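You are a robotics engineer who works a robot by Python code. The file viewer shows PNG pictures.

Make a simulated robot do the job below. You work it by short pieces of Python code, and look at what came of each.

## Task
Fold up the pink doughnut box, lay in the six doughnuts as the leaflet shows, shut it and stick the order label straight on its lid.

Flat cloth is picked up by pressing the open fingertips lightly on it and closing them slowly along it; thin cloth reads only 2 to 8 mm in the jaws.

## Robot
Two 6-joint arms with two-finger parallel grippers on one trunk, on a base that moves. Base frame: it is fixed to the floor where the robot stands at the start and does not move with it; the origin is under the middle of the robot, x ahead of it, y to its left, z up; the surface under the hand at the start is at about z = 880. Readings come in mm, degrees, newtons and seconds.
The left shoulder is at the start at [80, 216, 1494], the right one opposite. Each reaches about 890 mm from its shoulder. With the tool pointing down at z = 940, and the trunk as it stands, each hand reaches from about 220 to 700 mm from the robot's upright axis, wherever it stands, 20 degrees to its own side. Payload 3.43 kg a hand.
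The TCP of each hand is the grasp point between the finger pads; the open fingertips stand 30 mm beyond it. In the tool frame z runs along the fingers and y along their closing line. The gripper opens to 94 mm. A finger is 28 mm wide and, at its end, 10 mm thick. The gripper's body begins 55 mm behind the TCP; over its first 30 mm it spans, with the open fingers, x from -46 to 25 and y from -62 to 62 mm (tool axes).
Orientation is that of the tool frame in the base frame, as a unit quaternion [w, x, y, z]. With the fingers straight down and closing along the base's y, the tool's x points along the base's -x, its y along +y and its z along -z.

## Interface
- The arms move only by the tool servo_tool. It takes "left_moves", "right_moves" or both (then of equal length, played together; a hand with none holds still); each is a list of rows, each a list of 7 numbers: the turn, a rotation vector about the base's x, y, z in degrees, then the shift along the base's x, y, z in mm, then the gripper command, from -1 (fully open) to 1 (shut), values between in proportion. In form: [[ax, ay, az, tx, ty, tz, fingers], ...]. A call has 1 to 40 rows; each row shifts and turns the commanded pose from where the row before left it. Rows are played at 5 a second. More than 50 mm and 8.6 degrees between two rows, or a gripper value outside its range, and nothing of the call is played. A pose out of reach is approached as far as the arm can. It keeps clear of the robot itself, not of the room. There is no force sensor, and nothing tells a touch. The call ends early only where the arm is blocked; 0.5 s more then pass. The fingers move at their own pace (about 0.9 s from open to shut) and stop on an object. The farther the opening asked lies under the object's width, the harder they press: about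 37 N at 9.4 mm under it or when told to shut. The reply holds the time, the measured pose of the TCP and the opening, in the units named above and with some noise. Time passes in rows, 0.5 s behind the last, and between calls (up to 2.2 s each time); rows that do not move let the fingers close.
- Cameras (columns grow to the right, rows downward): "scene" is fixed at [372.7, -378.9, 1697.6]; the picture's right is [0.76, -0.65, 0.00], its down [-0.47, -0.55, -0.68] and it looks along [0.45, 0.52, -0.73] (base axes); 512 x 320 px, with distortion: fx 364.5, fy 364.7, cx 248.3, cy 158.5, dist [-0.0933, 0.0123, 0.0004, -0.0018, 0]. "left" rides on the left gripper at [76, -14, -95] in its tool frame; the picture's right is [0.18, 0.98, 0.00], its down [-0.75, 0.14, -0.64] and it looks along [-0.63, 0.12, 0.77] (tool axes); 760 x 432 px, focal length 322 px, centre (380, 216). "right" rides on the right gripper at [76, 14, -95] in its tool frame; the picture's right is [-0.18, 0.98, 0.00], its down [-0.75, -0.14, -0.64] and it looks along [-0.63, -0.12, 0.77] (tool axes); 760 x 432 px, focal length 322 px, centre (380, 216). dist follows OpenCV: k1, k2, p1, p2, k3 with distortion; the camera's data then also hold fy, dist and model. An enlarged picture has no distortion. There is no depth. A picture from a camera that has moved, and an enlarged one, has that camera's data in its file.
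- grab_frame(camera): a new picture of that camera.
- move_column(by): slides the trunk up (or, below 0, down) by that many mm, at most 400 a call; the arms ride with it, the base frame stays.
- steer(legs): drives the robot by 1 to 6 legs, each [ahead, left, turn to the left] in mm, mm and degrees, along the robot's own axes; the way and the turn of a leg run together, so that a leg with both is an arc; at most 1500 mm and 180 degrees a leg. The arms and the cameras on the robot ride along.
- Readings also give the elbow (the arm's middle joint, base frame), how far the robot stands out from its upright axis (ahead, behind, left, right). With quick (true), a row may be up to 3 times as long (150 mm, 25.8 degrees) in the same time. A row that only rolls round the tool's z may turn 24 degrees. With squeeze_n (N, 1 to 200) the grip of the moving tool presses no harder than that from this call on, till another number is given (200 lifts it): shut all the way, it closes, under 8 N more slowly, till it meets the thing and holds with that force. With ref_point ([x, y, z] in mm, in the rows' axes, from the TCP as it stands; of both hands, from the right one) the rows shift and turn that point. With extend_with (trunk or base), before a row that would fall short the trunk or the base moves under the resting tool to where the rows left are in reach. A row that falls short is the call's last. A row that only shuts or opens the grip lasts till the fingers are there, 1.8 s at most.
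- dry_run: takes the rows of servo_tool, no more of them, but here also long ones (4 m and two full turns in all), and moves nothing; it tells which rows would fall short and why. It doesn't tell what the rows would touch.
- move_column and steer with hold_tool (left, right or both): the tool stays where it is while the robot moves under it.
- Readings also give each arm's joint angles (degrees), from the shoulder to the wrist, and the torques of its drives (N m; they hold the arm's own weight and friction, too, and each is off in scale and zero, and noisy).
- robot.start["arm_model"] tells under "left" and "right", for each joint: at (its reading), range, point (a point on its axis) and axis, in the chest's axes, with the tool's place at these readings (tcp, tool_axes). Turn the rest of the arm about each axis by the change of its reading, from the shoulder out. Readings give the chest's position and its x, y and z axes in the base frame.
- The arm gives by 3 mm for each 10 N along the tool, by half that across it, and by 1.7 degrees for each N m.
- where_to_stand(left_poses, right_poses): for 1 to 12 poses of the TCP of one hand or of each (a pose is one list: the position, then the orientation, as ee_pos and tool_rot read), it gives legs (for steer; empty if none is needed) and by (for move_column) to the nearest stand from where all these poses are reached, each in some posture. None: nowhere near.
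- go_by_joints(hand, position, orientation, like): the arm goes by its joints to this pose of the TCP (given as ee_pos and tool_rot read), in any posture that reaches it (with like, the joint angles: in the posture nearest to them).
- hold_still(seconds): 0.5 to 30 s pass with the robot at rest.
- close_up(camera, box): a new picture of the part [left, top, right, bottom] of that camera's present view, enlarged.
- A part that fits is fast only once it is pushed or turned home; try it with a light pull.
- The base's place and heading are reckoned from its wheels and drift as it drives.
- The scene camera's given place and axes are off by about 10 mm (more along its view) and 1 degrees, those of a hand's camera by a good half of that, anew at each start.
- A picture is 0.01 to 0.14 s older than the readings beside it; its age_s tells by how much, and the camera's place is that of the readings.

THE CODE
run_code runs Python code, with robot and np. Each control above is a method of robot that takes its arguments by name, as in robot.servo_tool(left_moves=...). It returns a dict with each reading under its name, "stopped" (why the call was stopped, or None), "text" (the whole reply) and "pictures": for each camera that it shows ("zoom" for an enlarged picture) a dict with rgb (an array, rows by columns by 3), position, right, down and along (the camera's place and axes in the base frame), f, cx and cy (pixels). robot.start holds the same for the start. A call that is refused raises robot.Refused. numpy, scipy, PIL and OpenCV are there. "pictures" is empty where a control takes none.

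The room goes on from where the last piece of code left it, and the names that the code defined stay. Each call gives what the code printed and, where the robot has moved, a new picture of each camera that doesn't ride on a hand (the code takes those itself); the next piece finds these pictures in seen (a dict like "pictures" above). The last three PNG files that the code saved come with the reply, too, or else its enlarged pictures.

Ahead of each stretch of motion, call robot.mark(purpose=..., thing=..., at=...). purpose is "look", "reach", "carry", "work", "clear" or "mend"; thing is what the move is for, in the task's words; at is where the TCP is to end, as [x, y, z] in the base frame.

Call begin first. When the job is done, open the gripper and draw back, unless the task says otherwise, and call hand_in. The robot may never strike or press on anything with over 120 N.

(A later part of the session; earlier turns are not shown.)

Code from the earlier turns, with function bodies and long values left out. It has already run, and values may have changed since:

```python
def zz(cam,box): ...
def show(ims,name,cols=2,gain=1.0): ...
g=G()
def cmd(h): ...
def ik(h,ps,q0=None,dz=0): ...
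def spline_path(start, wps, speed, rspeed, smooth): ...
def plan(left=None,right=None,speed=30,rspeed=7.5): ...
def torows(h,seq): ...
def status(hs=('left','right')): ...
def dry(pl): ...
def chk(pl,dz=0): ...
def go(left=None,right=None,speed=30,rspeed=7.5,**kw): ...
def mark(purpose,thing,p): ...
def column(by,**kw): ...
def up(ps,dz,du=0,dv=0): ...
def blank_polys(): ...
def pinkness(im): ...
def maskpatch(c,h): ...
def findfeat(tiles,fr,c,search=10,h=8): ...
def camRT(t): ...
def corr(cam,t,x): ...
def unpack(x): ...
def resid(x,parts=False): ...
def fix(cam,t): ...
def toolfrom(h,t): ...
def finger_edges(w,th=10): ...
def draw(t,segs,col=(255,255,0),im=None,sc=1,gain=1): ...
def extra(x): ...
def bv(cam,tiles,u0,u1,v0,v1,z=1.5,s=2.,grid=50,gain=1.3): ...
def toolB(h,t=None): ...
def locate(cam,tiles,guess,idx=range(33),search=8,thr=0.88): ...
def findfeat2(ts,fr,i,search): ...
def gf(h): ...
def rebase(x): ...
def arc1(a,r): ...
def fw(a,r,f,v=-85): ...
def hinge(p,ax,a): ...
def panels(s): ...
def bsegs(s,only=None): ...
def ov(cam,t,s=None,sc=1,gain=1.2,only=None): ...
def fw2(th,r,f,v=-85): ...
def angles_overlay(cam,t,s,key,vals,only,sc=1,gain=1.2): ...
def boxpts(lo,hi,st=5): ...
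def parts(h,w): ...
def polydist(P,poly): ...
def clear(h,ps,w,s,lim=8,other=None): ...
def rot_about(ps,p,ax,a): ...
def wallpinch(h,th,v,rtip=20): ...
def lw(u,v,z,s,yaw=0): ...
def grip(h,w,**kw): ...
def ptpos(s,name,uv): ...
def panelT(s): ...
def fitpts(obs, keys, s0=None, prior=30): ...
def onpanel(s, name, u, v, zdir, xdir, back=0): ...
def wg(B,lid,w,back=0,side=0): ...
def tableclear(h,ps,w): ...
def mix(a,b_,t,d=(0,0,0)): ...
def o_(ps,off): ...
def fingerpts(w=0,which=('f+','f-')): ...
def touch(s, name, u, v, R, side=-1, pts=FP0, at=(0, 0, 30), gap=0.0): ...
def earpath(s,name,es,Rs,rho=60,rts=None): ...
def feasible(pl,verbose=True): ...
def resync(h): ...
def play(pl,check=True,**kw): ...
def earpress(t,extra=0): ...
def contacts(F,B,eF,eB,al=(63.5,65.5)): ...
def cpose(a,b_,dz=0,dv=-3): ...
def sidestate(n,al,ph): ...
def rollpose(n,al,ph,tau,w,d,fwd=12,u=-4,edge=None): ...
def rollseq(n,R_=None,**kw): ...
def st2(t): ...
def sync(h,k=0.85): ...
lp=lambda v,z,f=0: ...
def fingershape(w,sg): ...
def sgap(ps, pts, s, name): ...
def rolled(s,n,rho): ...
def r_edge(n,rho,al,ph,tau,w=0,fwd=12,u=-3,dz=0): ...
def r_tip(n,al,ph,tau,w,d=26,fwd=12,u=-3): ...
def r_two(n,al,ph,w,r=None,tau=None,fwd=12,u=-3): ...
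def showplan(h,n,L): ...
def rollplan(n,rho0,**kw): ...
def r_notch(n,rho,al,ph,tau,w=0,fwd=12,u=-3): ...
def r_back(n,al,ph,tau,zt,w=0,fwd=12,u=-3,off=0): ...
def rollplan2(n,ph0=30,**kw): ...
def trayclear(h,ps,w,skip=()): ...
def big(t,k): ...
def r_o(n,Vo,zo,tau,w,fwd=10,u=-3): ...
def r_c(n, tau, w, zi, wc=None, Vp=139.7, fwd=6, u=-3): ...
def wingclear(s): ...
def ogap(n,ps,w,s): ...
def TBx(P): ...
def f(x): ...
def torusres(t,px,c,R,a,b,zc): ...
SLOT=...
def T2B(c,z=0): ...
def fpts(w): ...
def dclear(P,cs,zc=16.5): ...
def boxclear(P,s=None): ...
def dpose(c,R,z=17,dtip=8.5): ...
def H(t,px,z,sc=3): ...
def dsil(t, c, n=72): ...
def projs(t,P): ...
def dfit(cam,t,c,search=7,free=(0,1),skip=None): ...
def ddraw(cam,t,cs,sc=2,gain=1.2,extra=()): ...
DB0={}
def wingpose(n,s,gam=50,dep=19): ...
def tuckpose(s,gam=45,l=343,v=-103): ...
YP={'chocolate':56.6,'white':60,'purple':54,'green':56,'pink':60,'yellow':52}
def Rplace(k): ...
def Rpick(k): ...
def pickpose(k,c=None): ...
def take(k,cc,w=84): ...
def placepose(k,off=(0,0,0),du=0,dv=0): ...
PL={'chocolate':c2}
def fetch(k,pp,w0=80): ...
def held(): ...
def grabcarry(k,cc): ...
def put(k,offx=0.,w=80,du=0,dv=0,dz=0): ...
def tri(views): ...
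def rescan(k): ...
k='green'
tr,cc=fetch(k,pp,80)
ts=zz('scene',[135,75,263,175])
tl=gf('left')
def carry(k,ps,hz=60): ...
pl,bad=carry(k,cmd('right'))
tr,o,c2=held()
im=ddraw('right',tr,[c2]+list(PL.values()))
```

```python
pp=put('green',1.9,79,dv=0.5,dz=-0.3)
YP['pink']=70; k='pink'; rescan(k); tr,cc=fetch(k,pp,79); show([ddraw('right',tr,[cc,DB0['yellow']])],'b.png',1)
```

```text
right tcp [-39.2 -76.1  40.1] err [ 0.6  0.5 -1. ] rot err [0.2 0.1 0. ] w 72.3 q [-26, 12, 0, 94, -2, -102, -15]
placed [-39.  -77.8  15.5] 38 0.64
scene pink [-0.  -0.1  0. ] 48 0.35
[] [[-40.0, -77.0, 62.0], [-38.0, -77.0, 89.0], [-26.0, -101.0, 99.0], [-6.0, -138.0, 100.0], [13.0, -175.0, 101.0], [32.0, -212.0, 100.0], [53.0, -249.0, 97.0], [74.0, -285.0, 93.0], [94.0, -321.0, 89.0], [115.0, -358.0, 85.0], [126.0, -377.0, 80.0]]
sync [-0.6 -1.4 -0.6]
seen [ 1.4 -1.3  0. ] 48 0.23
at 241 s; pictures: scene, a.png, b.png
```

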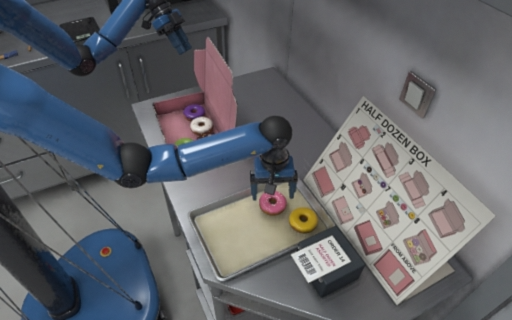

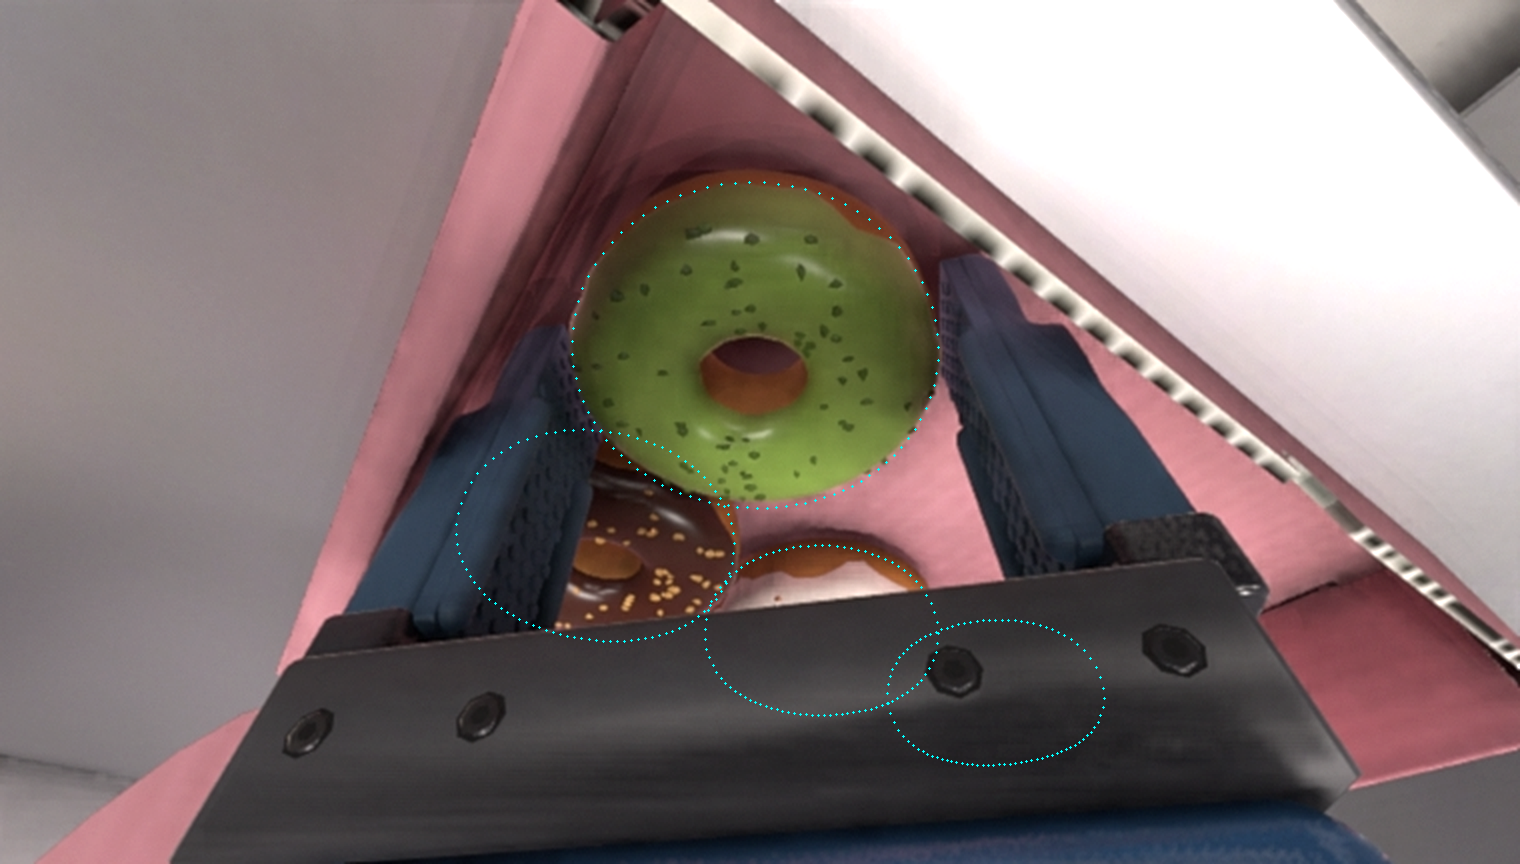

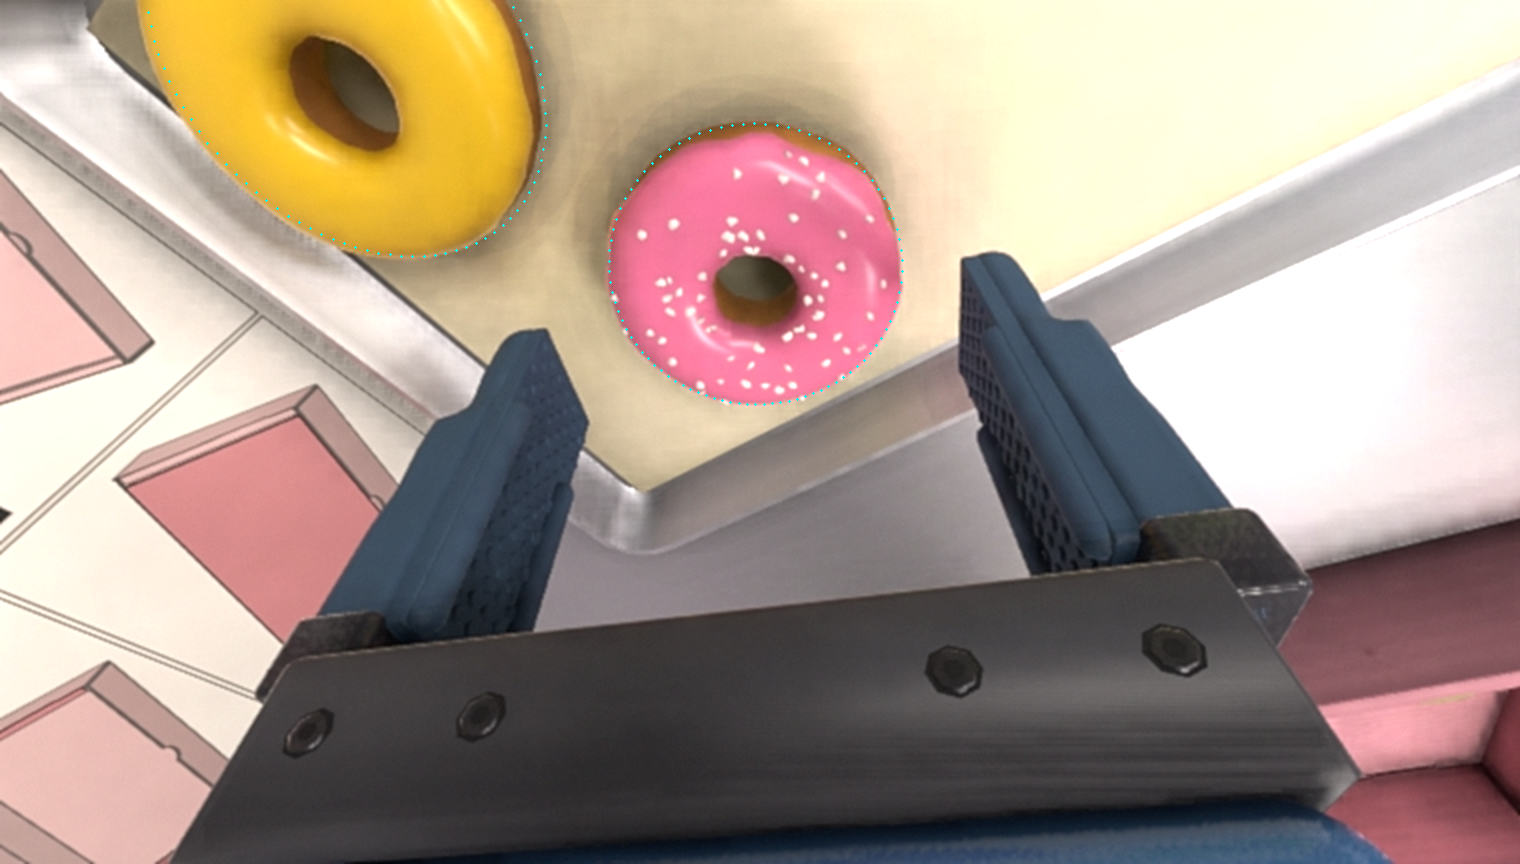

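```python
PL['green']=np.array([-40.5,-79.3,15.5])
tr,o,c2=grabcarry(k,cc*0.8+DB0[k]*0.2)
im=ddraw('right',tr,[c2]+list(PL.values())); show([im],'a.png',1)
```

```text
right tcp [ 126.7 -376.8   38.7] err [-0.2  0.9 -1.3] rot err [-0.1  0.  -0.4] w 71.9 q [14, 32, 0, 63, 2, -92, -79]
sync [-2.5 -1.6 -2. ]
in tool [-1.3  0.5 24.5] 40 0.36 w 71.9
at 247 s; pictures: scene, a.png
```

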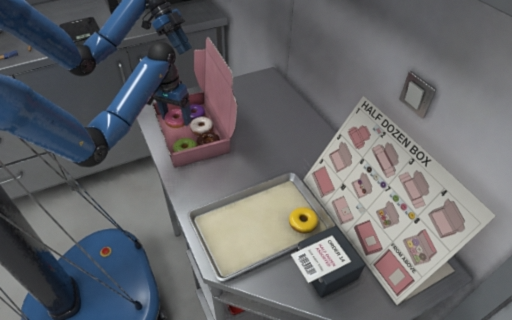

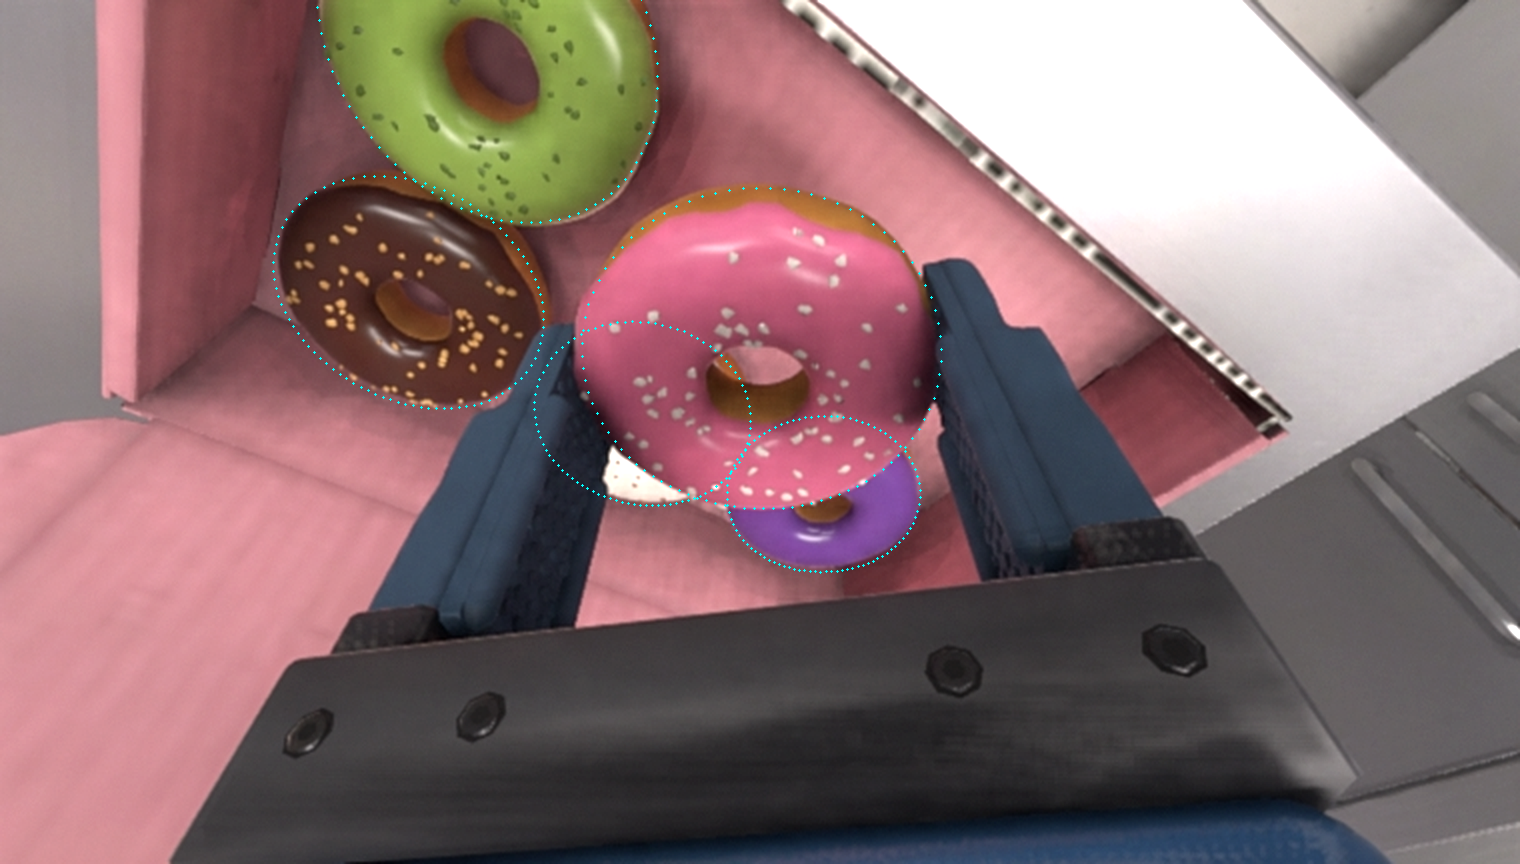

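```python
pp=put('pink',-0.8,79,du=0.7,dv=-0.5,dz=-1)
k='yellow'; rescan(k); tr,cc=fetch(k,pp,79); show([ddraw('right',tr,[cc])],'b.png',1)
ps=pickpose(k,cc); Q=(g.O+(np.vstack([v for kk,v in parts('right',85).items() if kk[0]!='f'])@ps[1].T+ps[0])@g.B.T-g.TO)@g.TB
m=Q[:,1]<-490; print('lowest hand part over the dispenser side',Q[m][Q[m][:,2].argmin()].round() if m.any() else None)
```

```text
right tcp [-38.6  -0.3  41.3] err [2.  0.8 1. ] rot err [ 0.1 -0.2 -0.1] w 71.9 q [-34, 19, 0, 84, -2, -100, -7]
placed [-35.7   0.1  15.5] 39 0.22
scene yellow [-0.1  0.1  0. ] 41 0.22
[] [[-41.0, -1.0, 61.0], [-39.0, -1.0, 88.0], [-30.0, -27.0, 98.0], [-17.0, -66.0, 99.0], [-4.0, -106.0, 99.0], [9.0, -146.0, 100.0], [22.0, -186.0, 100.0], [39.0, -224.0, 99.0], [60.0, -260.0, 97.0], [81.0, -296.0, 94.0], [103.0, -332.0, 92.0], [124.0, -368.0, 89.0], [145.0, -404.0, 87.0], [166.0, -441.0, 85.0], [177.0, -459.0, 80.0]]
sync [1.9 3.6 3.2]
seen [1.3 0.5 0. ] 48 0.49
lowest hand part over the dispenser side [  82. -491.  118.]
at 252 s; pictures: scene, a.png, b.png
```

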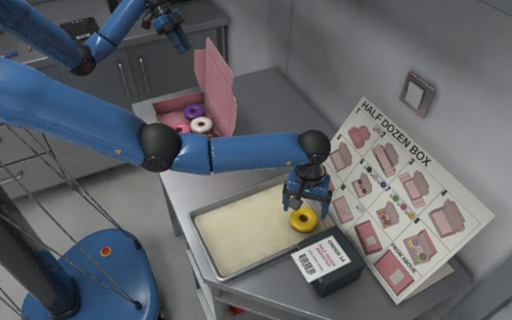

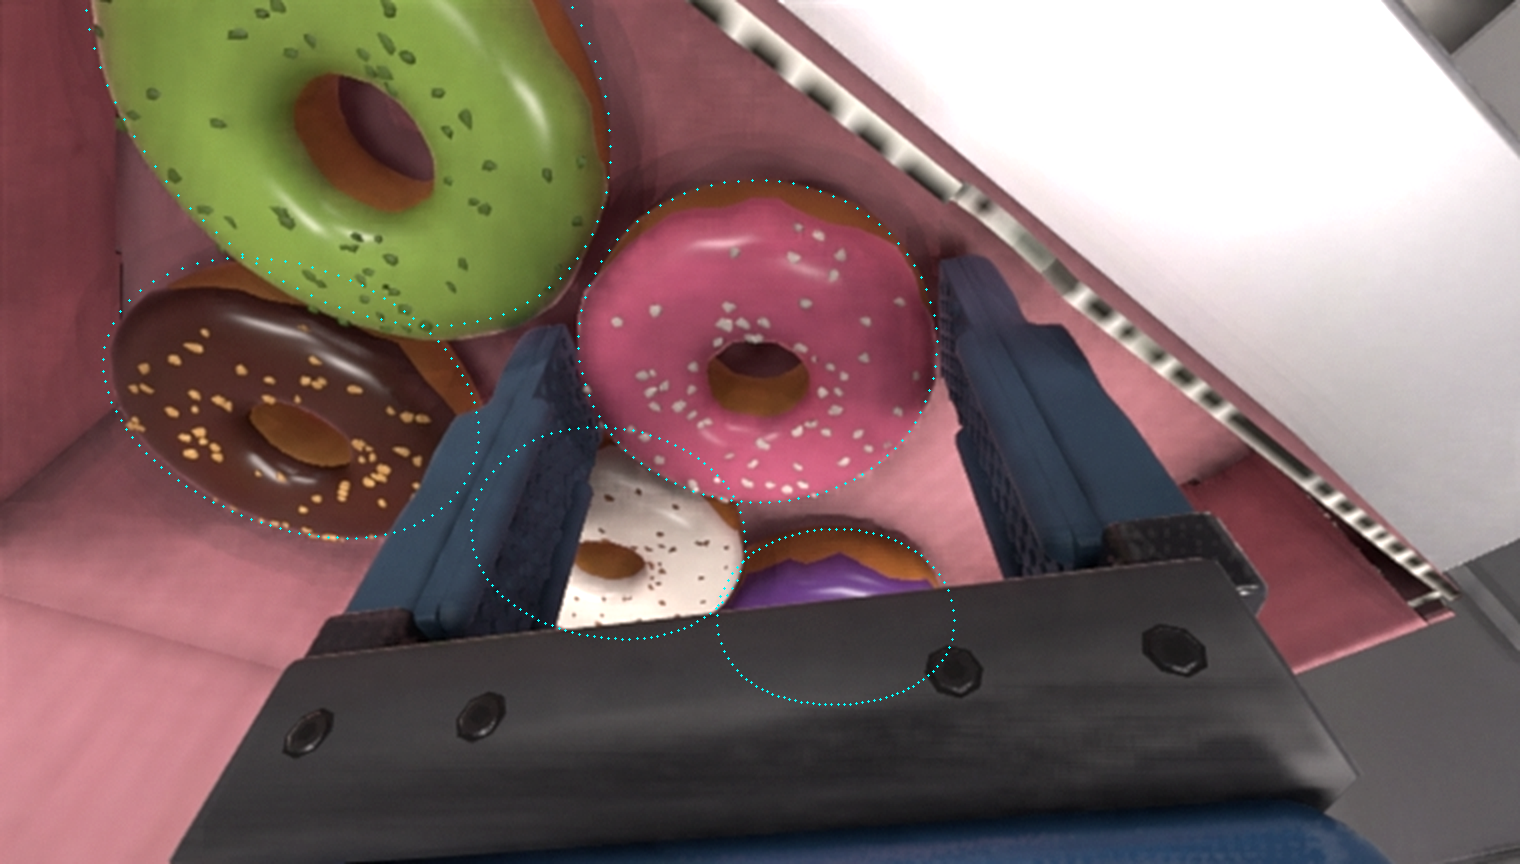

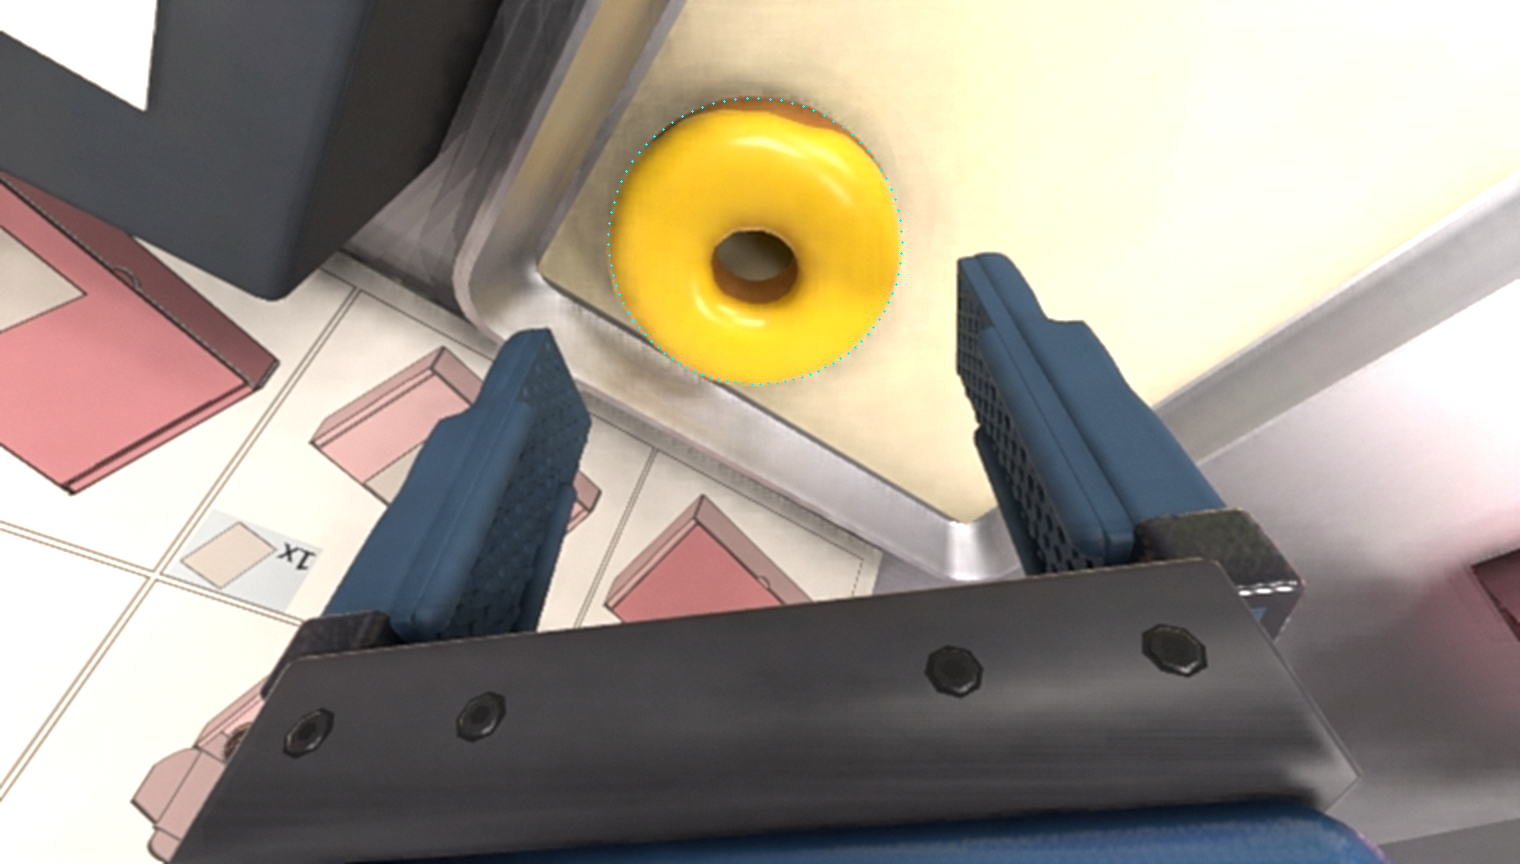

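```python
PL['pink']=np.array([-37,0,15.5])
tr,o,c2=grabcarry(k,cc*0.8+DB0[k]*0.2)
for j in('pink','purple'): print(j,dfit('right',tr,PL[j],4))
im=ddraw('right',tr,[c2]+list(PL.values())); show([im],'a.png',1); show([ov('right',tr,g.s,sc=2)],'b.png',1)
```

```text
right tcp [ 177.9 -457.2   39.2] err [-0.3  1.8 -0.8] rot err [-0.1 -0.  -0.2] w 75.1 q [20, 51, 0, 27, 1, -75, -68]
sync [-1.   0.5 -0.2]
in tool [ 0.1 -0.1 24.5] 38 0.24 w 75.1
pink (array([-36.32,   0.57,  15.5 ]), 30, 0.27)
purple (array([35.13, 76.74, 15.5 ]), 34, 0.9)
at 259 s; pictures: scene, a.png, b.png
```

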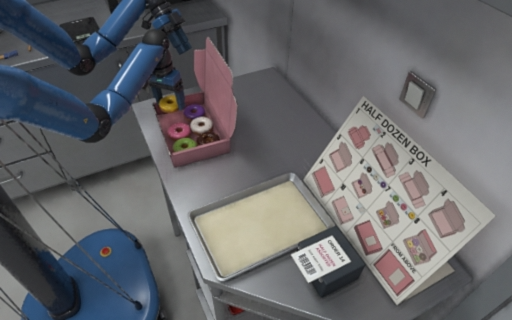

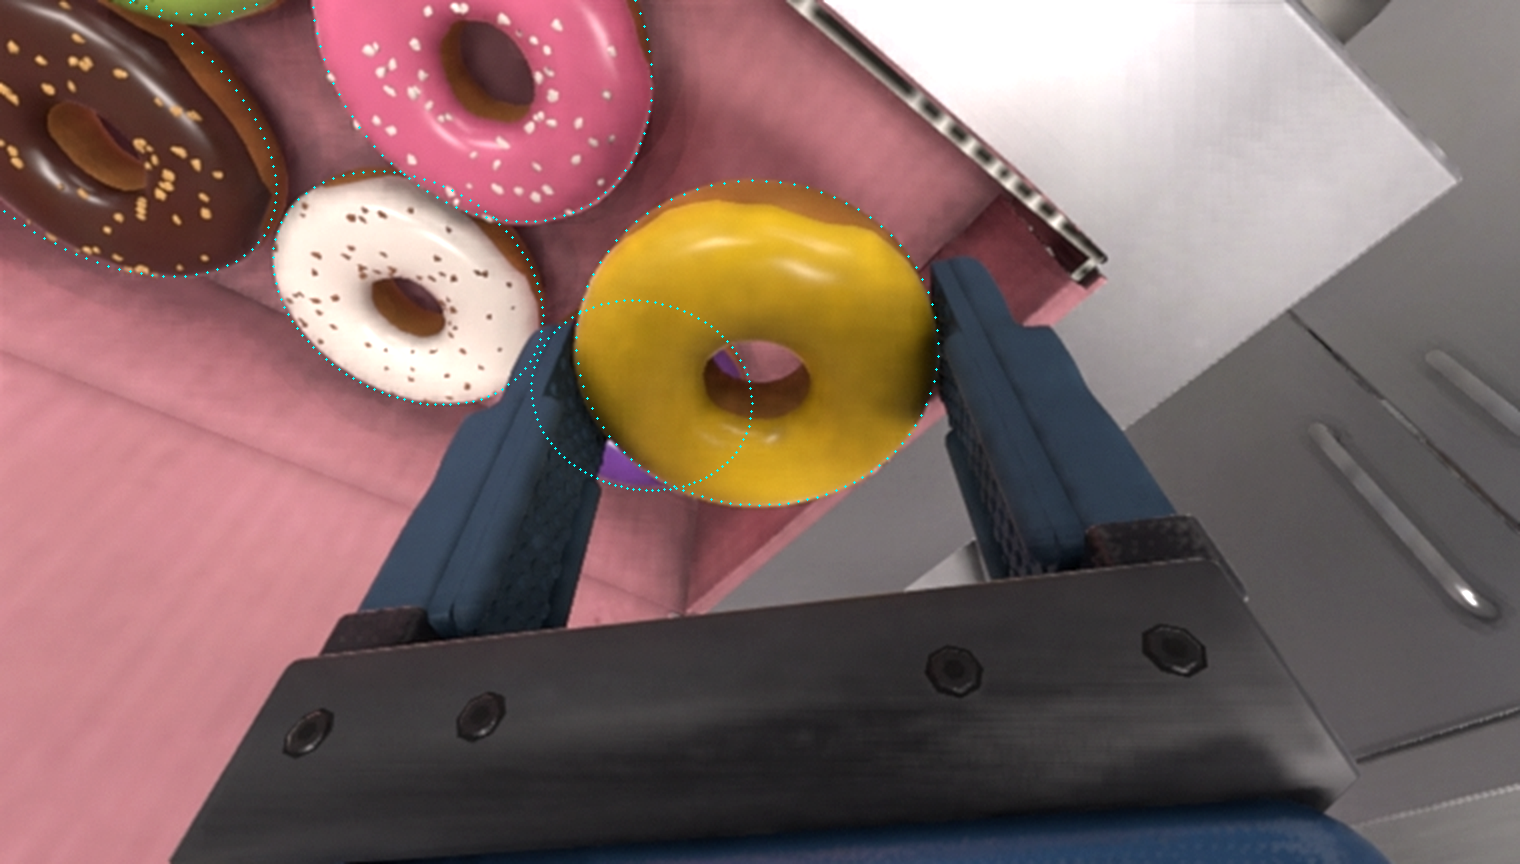

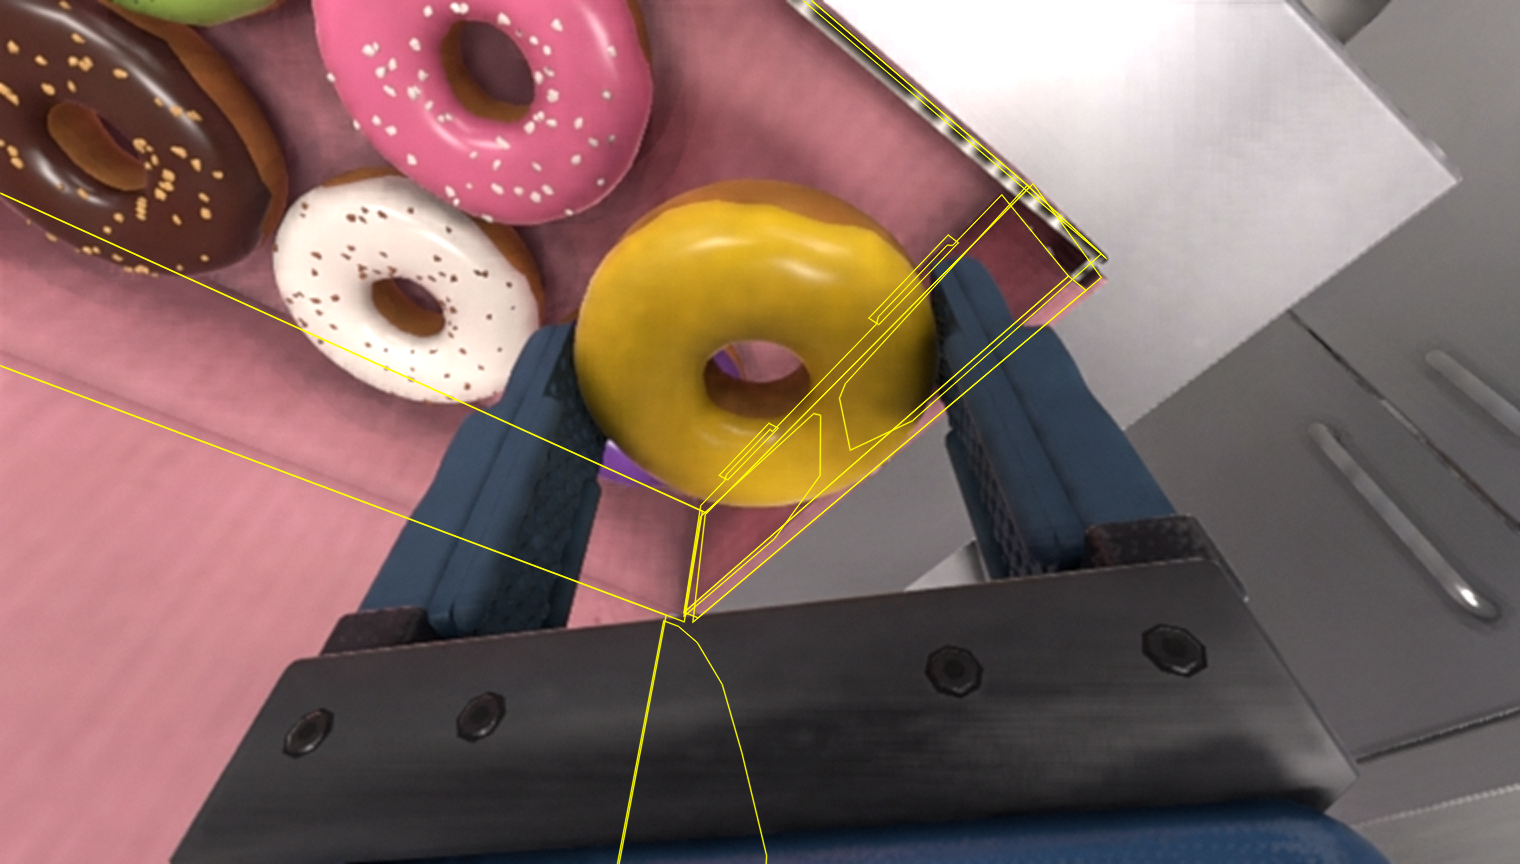

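```python
pp=put('yellow',0.2,81,du=-0.5,dv=-0.3,dz=-0.6)
```

```text
right tcp [-40.5  77.5  40.6] err [ 0.6 -0.8 -0.1] rot err [-0.   0.  -0.4] w 75.1 q [-41, 28, 0, 69, -2, -95, 1]
placed [-39.6  80.5  15.5] 34 0.2
at 262 s; pictures: scene, a.png
```

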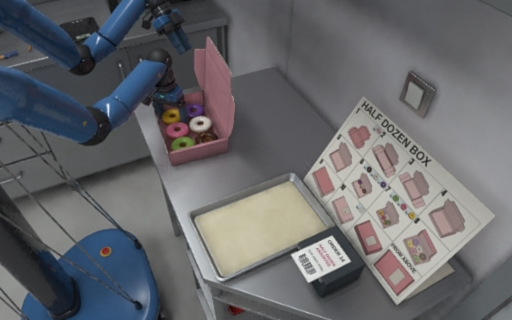

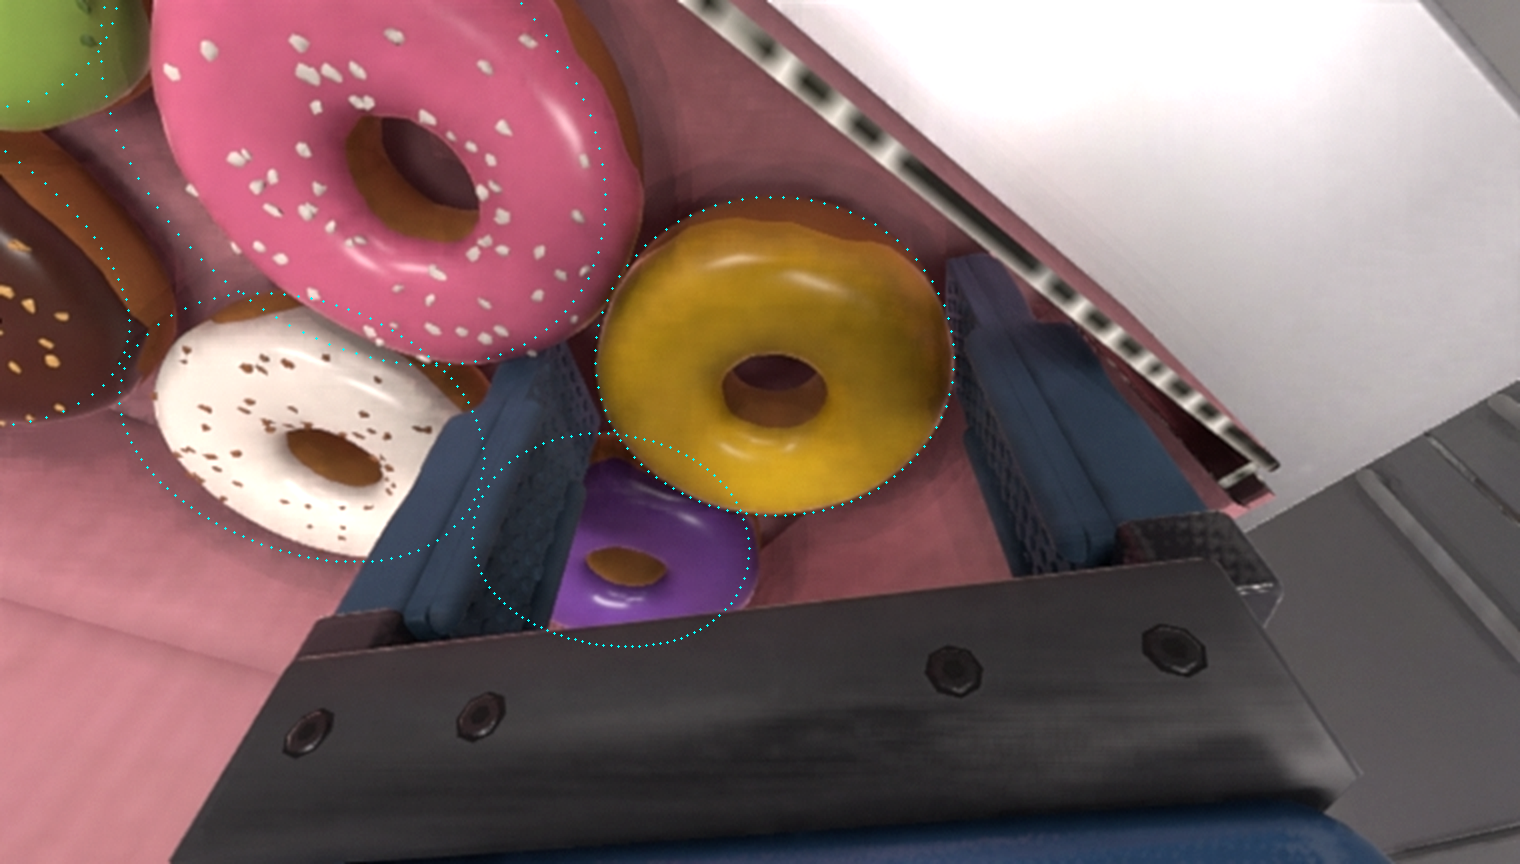

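```python
ts=zz('scene',[135,75,263,175]); tl=gf('left'); tr=gf('right')
show([ov('scene',ts,g.s,sc=3)],'a.png',1); show([ov('right',tr,g.s,sc=2)],'b.png',1); show([ov('left',tl,g.s,sc=2)],'c.png',1); status()
```

```text
left tcp [ 47.6 208.7 215.7] err [ 1.3 -1.1 -2.2] rot err [ 0.2 -0.2  0.4] w 22.3 q [18, 25, 0, 99, 40, -112, -54]
right tcp [-40.2  77.6  40.5] err [ 0.9 -0.7 -0.2] rot err [-0.1  0.1 -0.4] w 82.0 q [-41, 28, 0, 69, -2, -95, 1]
at 262 s; pictures: a.png, b.png, c.png
```

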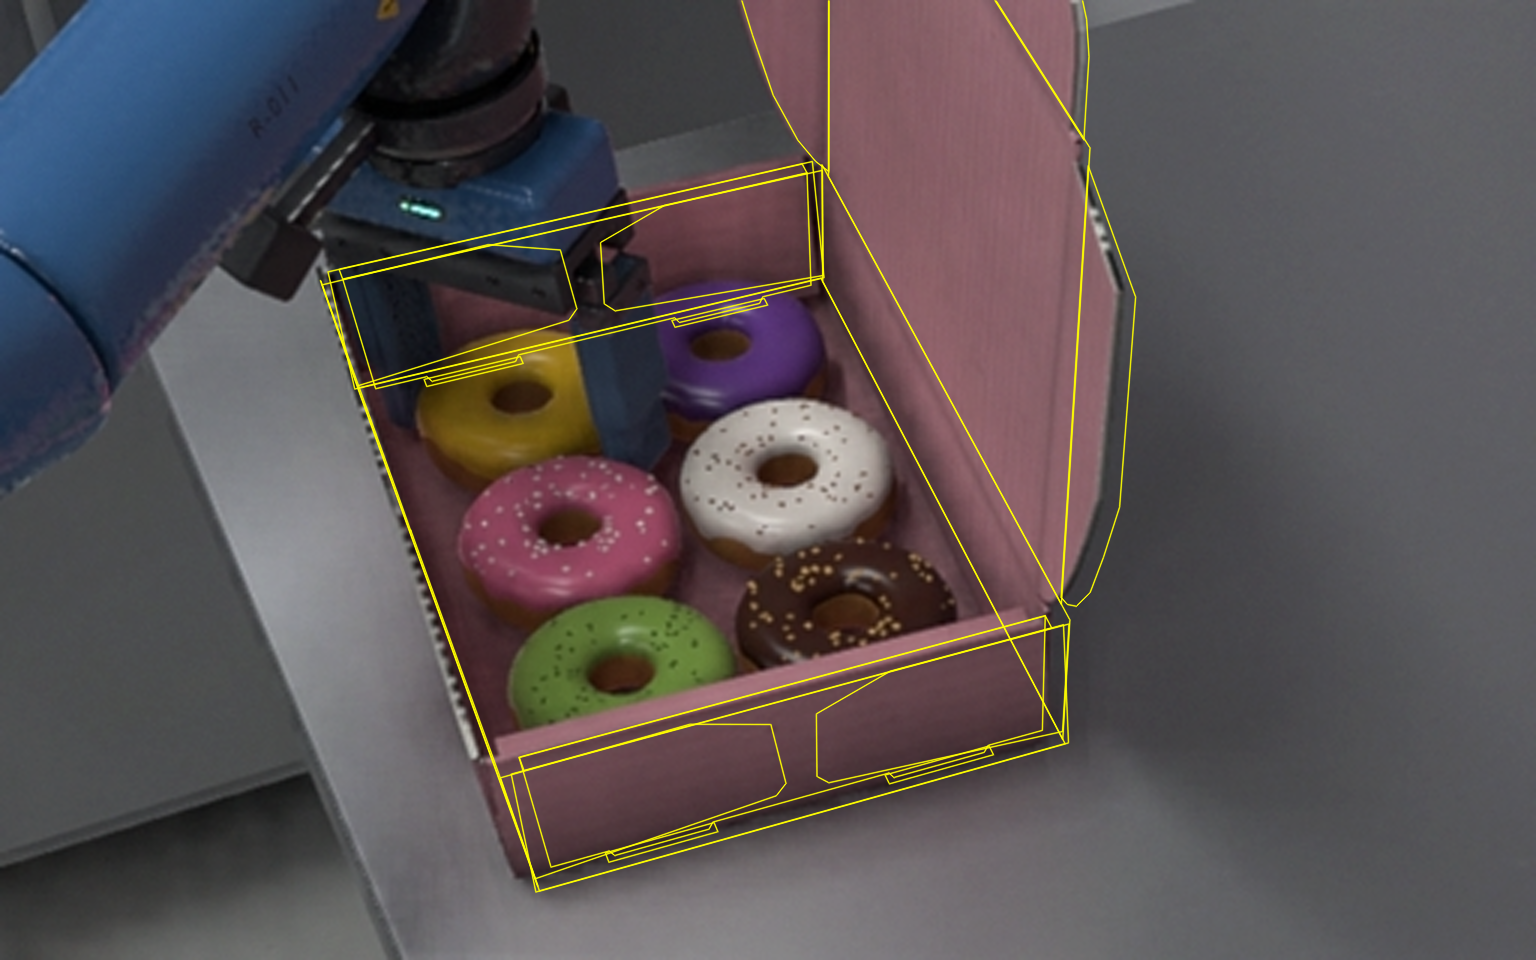

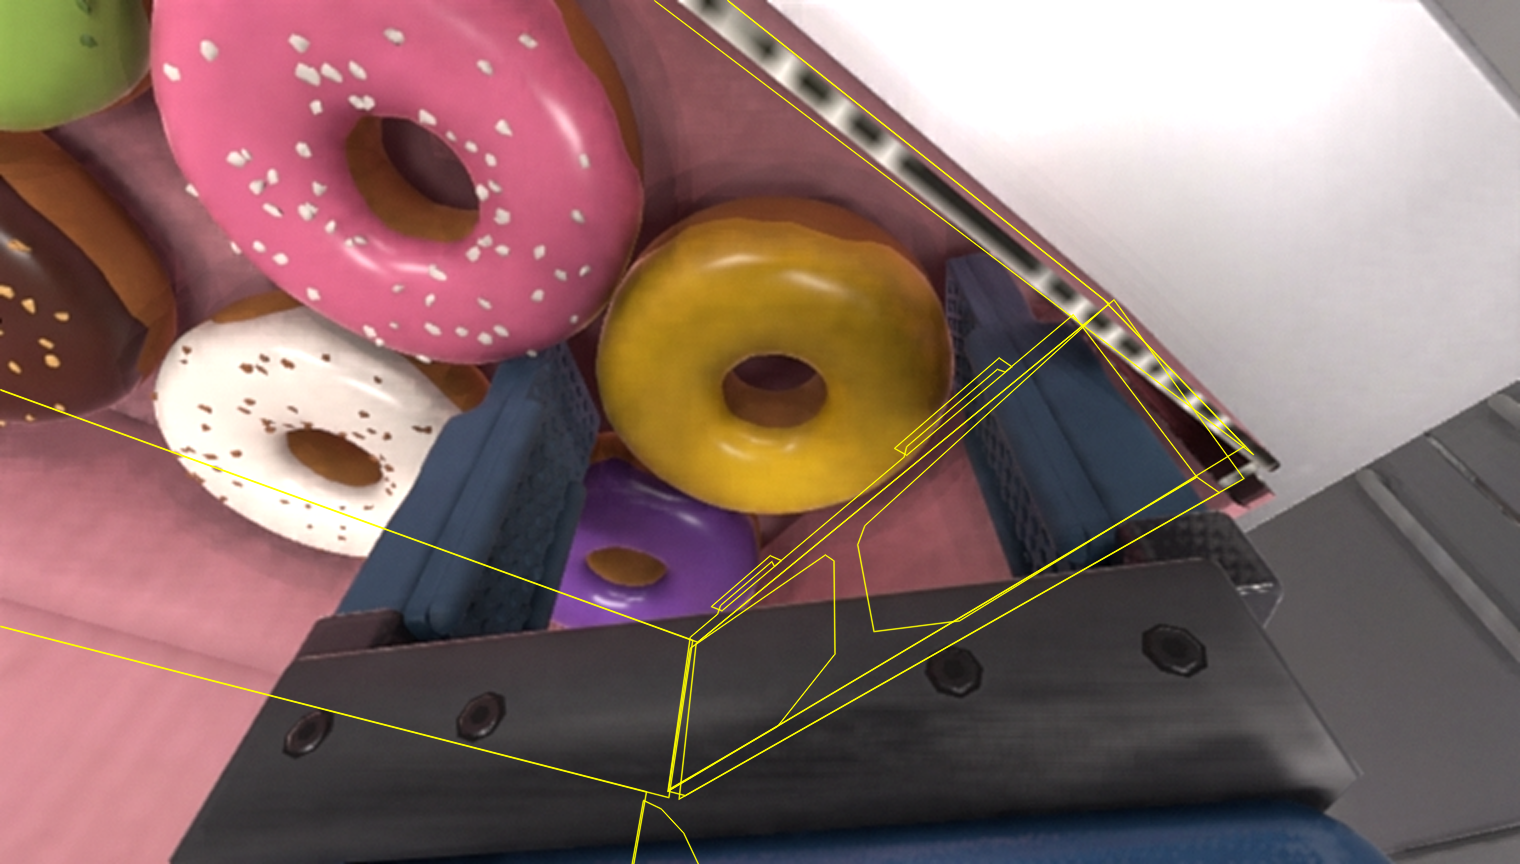

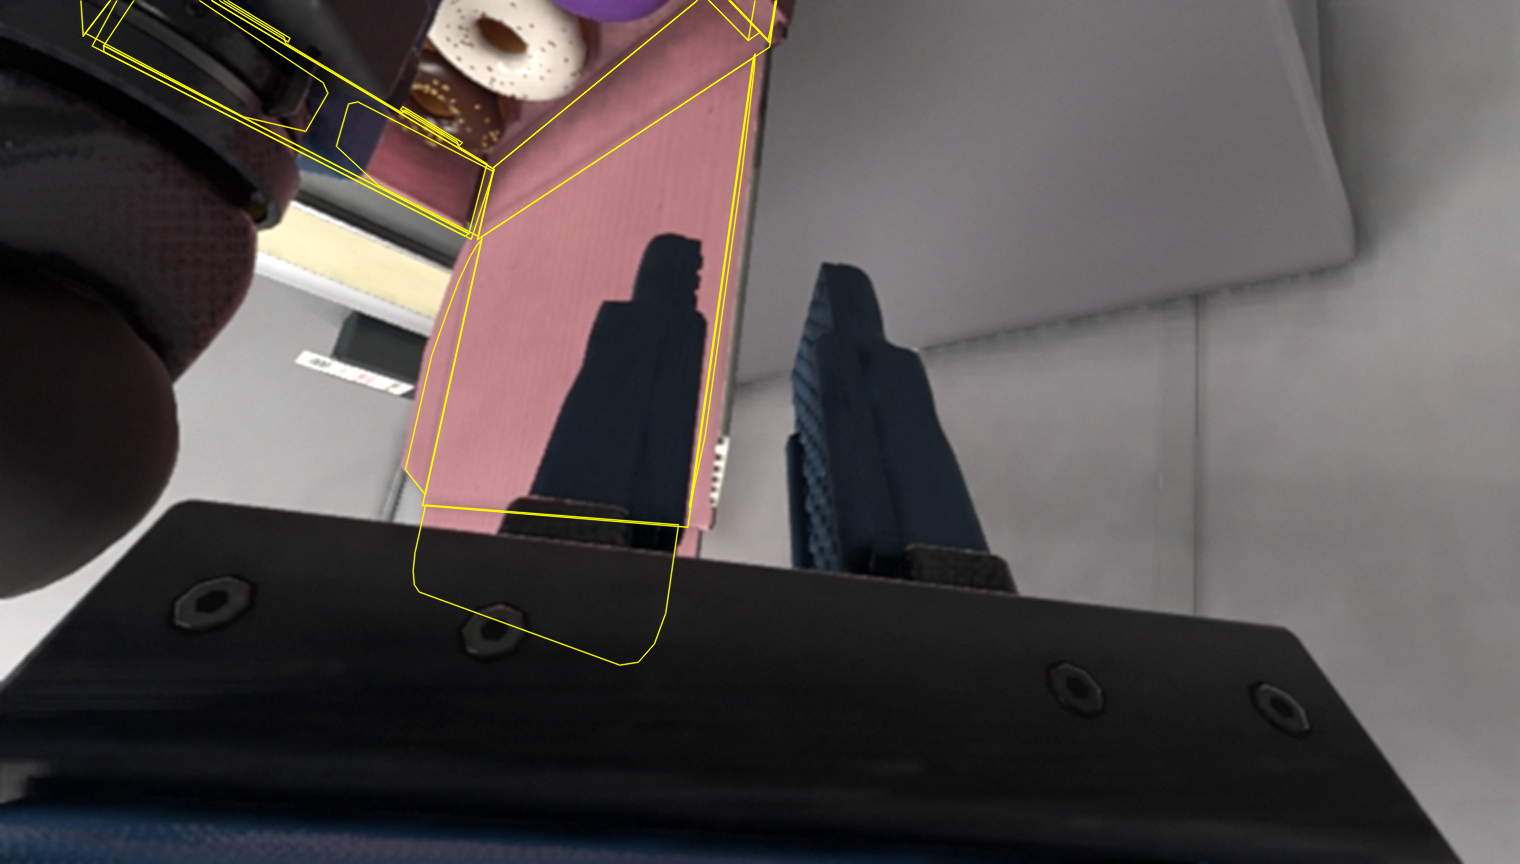

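```python
z3=zz('scene',[178,30,258,80])
obs=[('right',tr,2,[('F',(-142,133.5),(1275,463)),('sL',(-90.5,189.5),(1270,497))]),
 ('left',tl,2,[('wL',(295.5,169),(724,438)),('lid',(317,125.5),(711,528)),('B',(142.5,133.5),(783,38))]),
 ('scene',ts,3,[('F',(-142,-133.5),(475,757)),('wR',(295.5,-169),(1119,290)),('wR',(218,-169),(1100,497)),('lid',(317,-125.5),(1078,138)),('sR',(90.5,-135.7),(1046,735)),('sR',(-90.5,-135.7),(516,876)),('tR',(-86.5,-195.7),(497,742)),('tR',(86.5,-195.7),(1022,607))])]
s1=fitpts(obs,['u','v','yaw','z','lid','wL','wR'],{**g.s,'F':85.5,'B':85.5})
show([ov('scene',z3,s1,sc=3)],'a.png',1); show([ov('scene',ts,s1,sc=3)],'b.png',1)
def tuckpose(s,gam=0,l=335,v=-104,flip=True):
    ga=np.radians(gam); sg=-1 if flip else 1
    return onpanel(s,'tuck',l,v,[-np.sin(ga),np.cos(ga),0],[-sg*np.cos(ga),-sg*np.sin(ga),0])
for gam in(0,15,30,45):
    q=np.array([9,29,0,69,80,-95,100.])
    for tk,ld in((0,0),(30,7),(60,14),(90,20),(112,22),(56,5)):
        s={**g.s,'tuck':tk,'lid':ld}; ps=tuckpose(s,gam,l=338+gam*0.15); q,e=ik('right',ps,q); print('tuck',gam,tk,ps[0].round(),q.round(),round(e,1),[c for c in clear('right',ps,3,s,10) if 'tuck' not in c])
```

```text
{'u': -2.31, 'v': 8.36, 'yaw': -1.1, 'z': -0.65, 'lid': -1.5, 'wL': 40.25, 'wR': 1.51} res [ 1.   2.8  0.7  0.8  0.   0.  -0.4 -0.7  0.2 -0.3  0.9  0.5  0.2 -0.3 -0.2  0.6  0.3  0.9  0.6  0.  -0.8 -0.  -0.2 -0.1  0.7  0.3]
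tuck 0 0 [ 109. -134.  249.] [  9.  29.   0.  68.  91. -95. 102.] 0.0 ['f+~lid 4', 'f-~lid 4']
tuck 0 30 [  75. -134.  246.] [ 10.  23.   0.  78.  91. -95.  68.] 0.0 ['f+~lid 4', 'f-~lid 4', 'f-~wR 10']
tuck 0 60 [  45. -134.  234.] [ 10.  18.   0.  83.  91. -95.  31.] 0.0 ['f+~lid 4', 'f+~wR 10', 'f-~lid 4', 'f-~wR 7']
tuck 0 90 [  27. -134.  217.] [ 10.  14.   0.  85.  91. -96.  -6.] 0.0 ['f+~lid 4', 'f+~wR 8', 'f-~lid 4', 'f-~wR 4']
tuck 0 112 [  25. -134.  207.] [ 10.  14.   0.  83.  91. -96. -32.] 0.0 ['f+~lid 4', 'f+~wR 7', 'f-~lid -1', 'f-~wR -1']
tuck 0 56 [  74. -134.  240.] [ 10.  23.   0.  77.  91. -95.  43.] 0.0 ['f+~lid 4', 'f+~wR 10', 'f-~lid 4', 'f-~wR 8']
tuck 15 0 [ 110. -133.  259.] [  8.  31.   0.  76.  77. -99. 110.] 0.0 ['f+~lid 8', 'f-~lid 8']
tuck 15 30 [  69. -133.  255.] [  9.  19.   0.  94.  77. -91.  79.] 0.0 ['f+~lid 8', 'f-~lid 8']
tuck 15 60 [  36. -133.  237.] [ 10.   9.   0.  99.  82. -83.  39.] 0.0 ['f+~lid 8', 'f-~lid 8']
tuck 15 90 [  17. -133.  214.] [ 10.   4.   0.  95.  93. -80.  -7.] 0.0 ['f+~lid 9', 'f-~lid 9']
tuck 15 112 [  17. -133.  201.] [ 10.   6.   0.  87.  99. -83. -37.] 0.0 ['f+~lid 8', 'f-~lid 4', 'f-~wR 5']
tuck 15 56 [  66. -133.  246.] [  9.  15.   0.  95.  80. -85.  53.] 0.0 ['f+~lid 8', 'f-~lid 8']
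tuck 30 0 [ 110. -130.  269.] [   6.   34.    0.   82.   64. -106.  116.] 0.0 []
tuck 30 30 [  64. -130.  263.] [  6.  17.   0. 106.  61. -91.  90.] 0.0 []
tuck 30 60 [  27. -130.  241.] [  7.   1.   0. 113.  69. -71.  47.] 0.0 []
tuck 30 90 [   8. -130.  212.] [  7.  -5.   0. 102.  95. -62.  -9.] 0.0 []
tuck 30 112 [  10. -130.  195.] [  7.  -1.   0.  88. 111. -70. -46.] 0.0 ['f-~lid 7']
tuck 30 56 [  58. -130.  251.] [  6.   9.   0. 109.  64. -78.  64.] 0.0 []
tuck 45 0 [ 111. -125.  277.] [   2.   38.    0.   84.   51. -113.  120.] 0.0 []
tuck 45 30 [  60. -125.  270.] [  1.  16.   0. 115.  43. -95.  99.] 0.0 []
tuck 45 60 [  19. -125.  243.] [ -0.  -5.   0. 123.  50. -58.  60.] 0.0 []
tuck 45 90 [  -0. -125.  209.] [ -1. -12.   0. 107. 102. -41. -17.] 0.0 []
tuck 45 112 [   3. -125.  190.] [ -0.  -6.   0.  87. 129. -58. -61.] 0.0 []
tuck 45 56 [  51. -125.  256.] [  0.   4.   0. 120.  44. -72.  76.] 0.0 []
at 262 s; pictures: a.png, b.png
```

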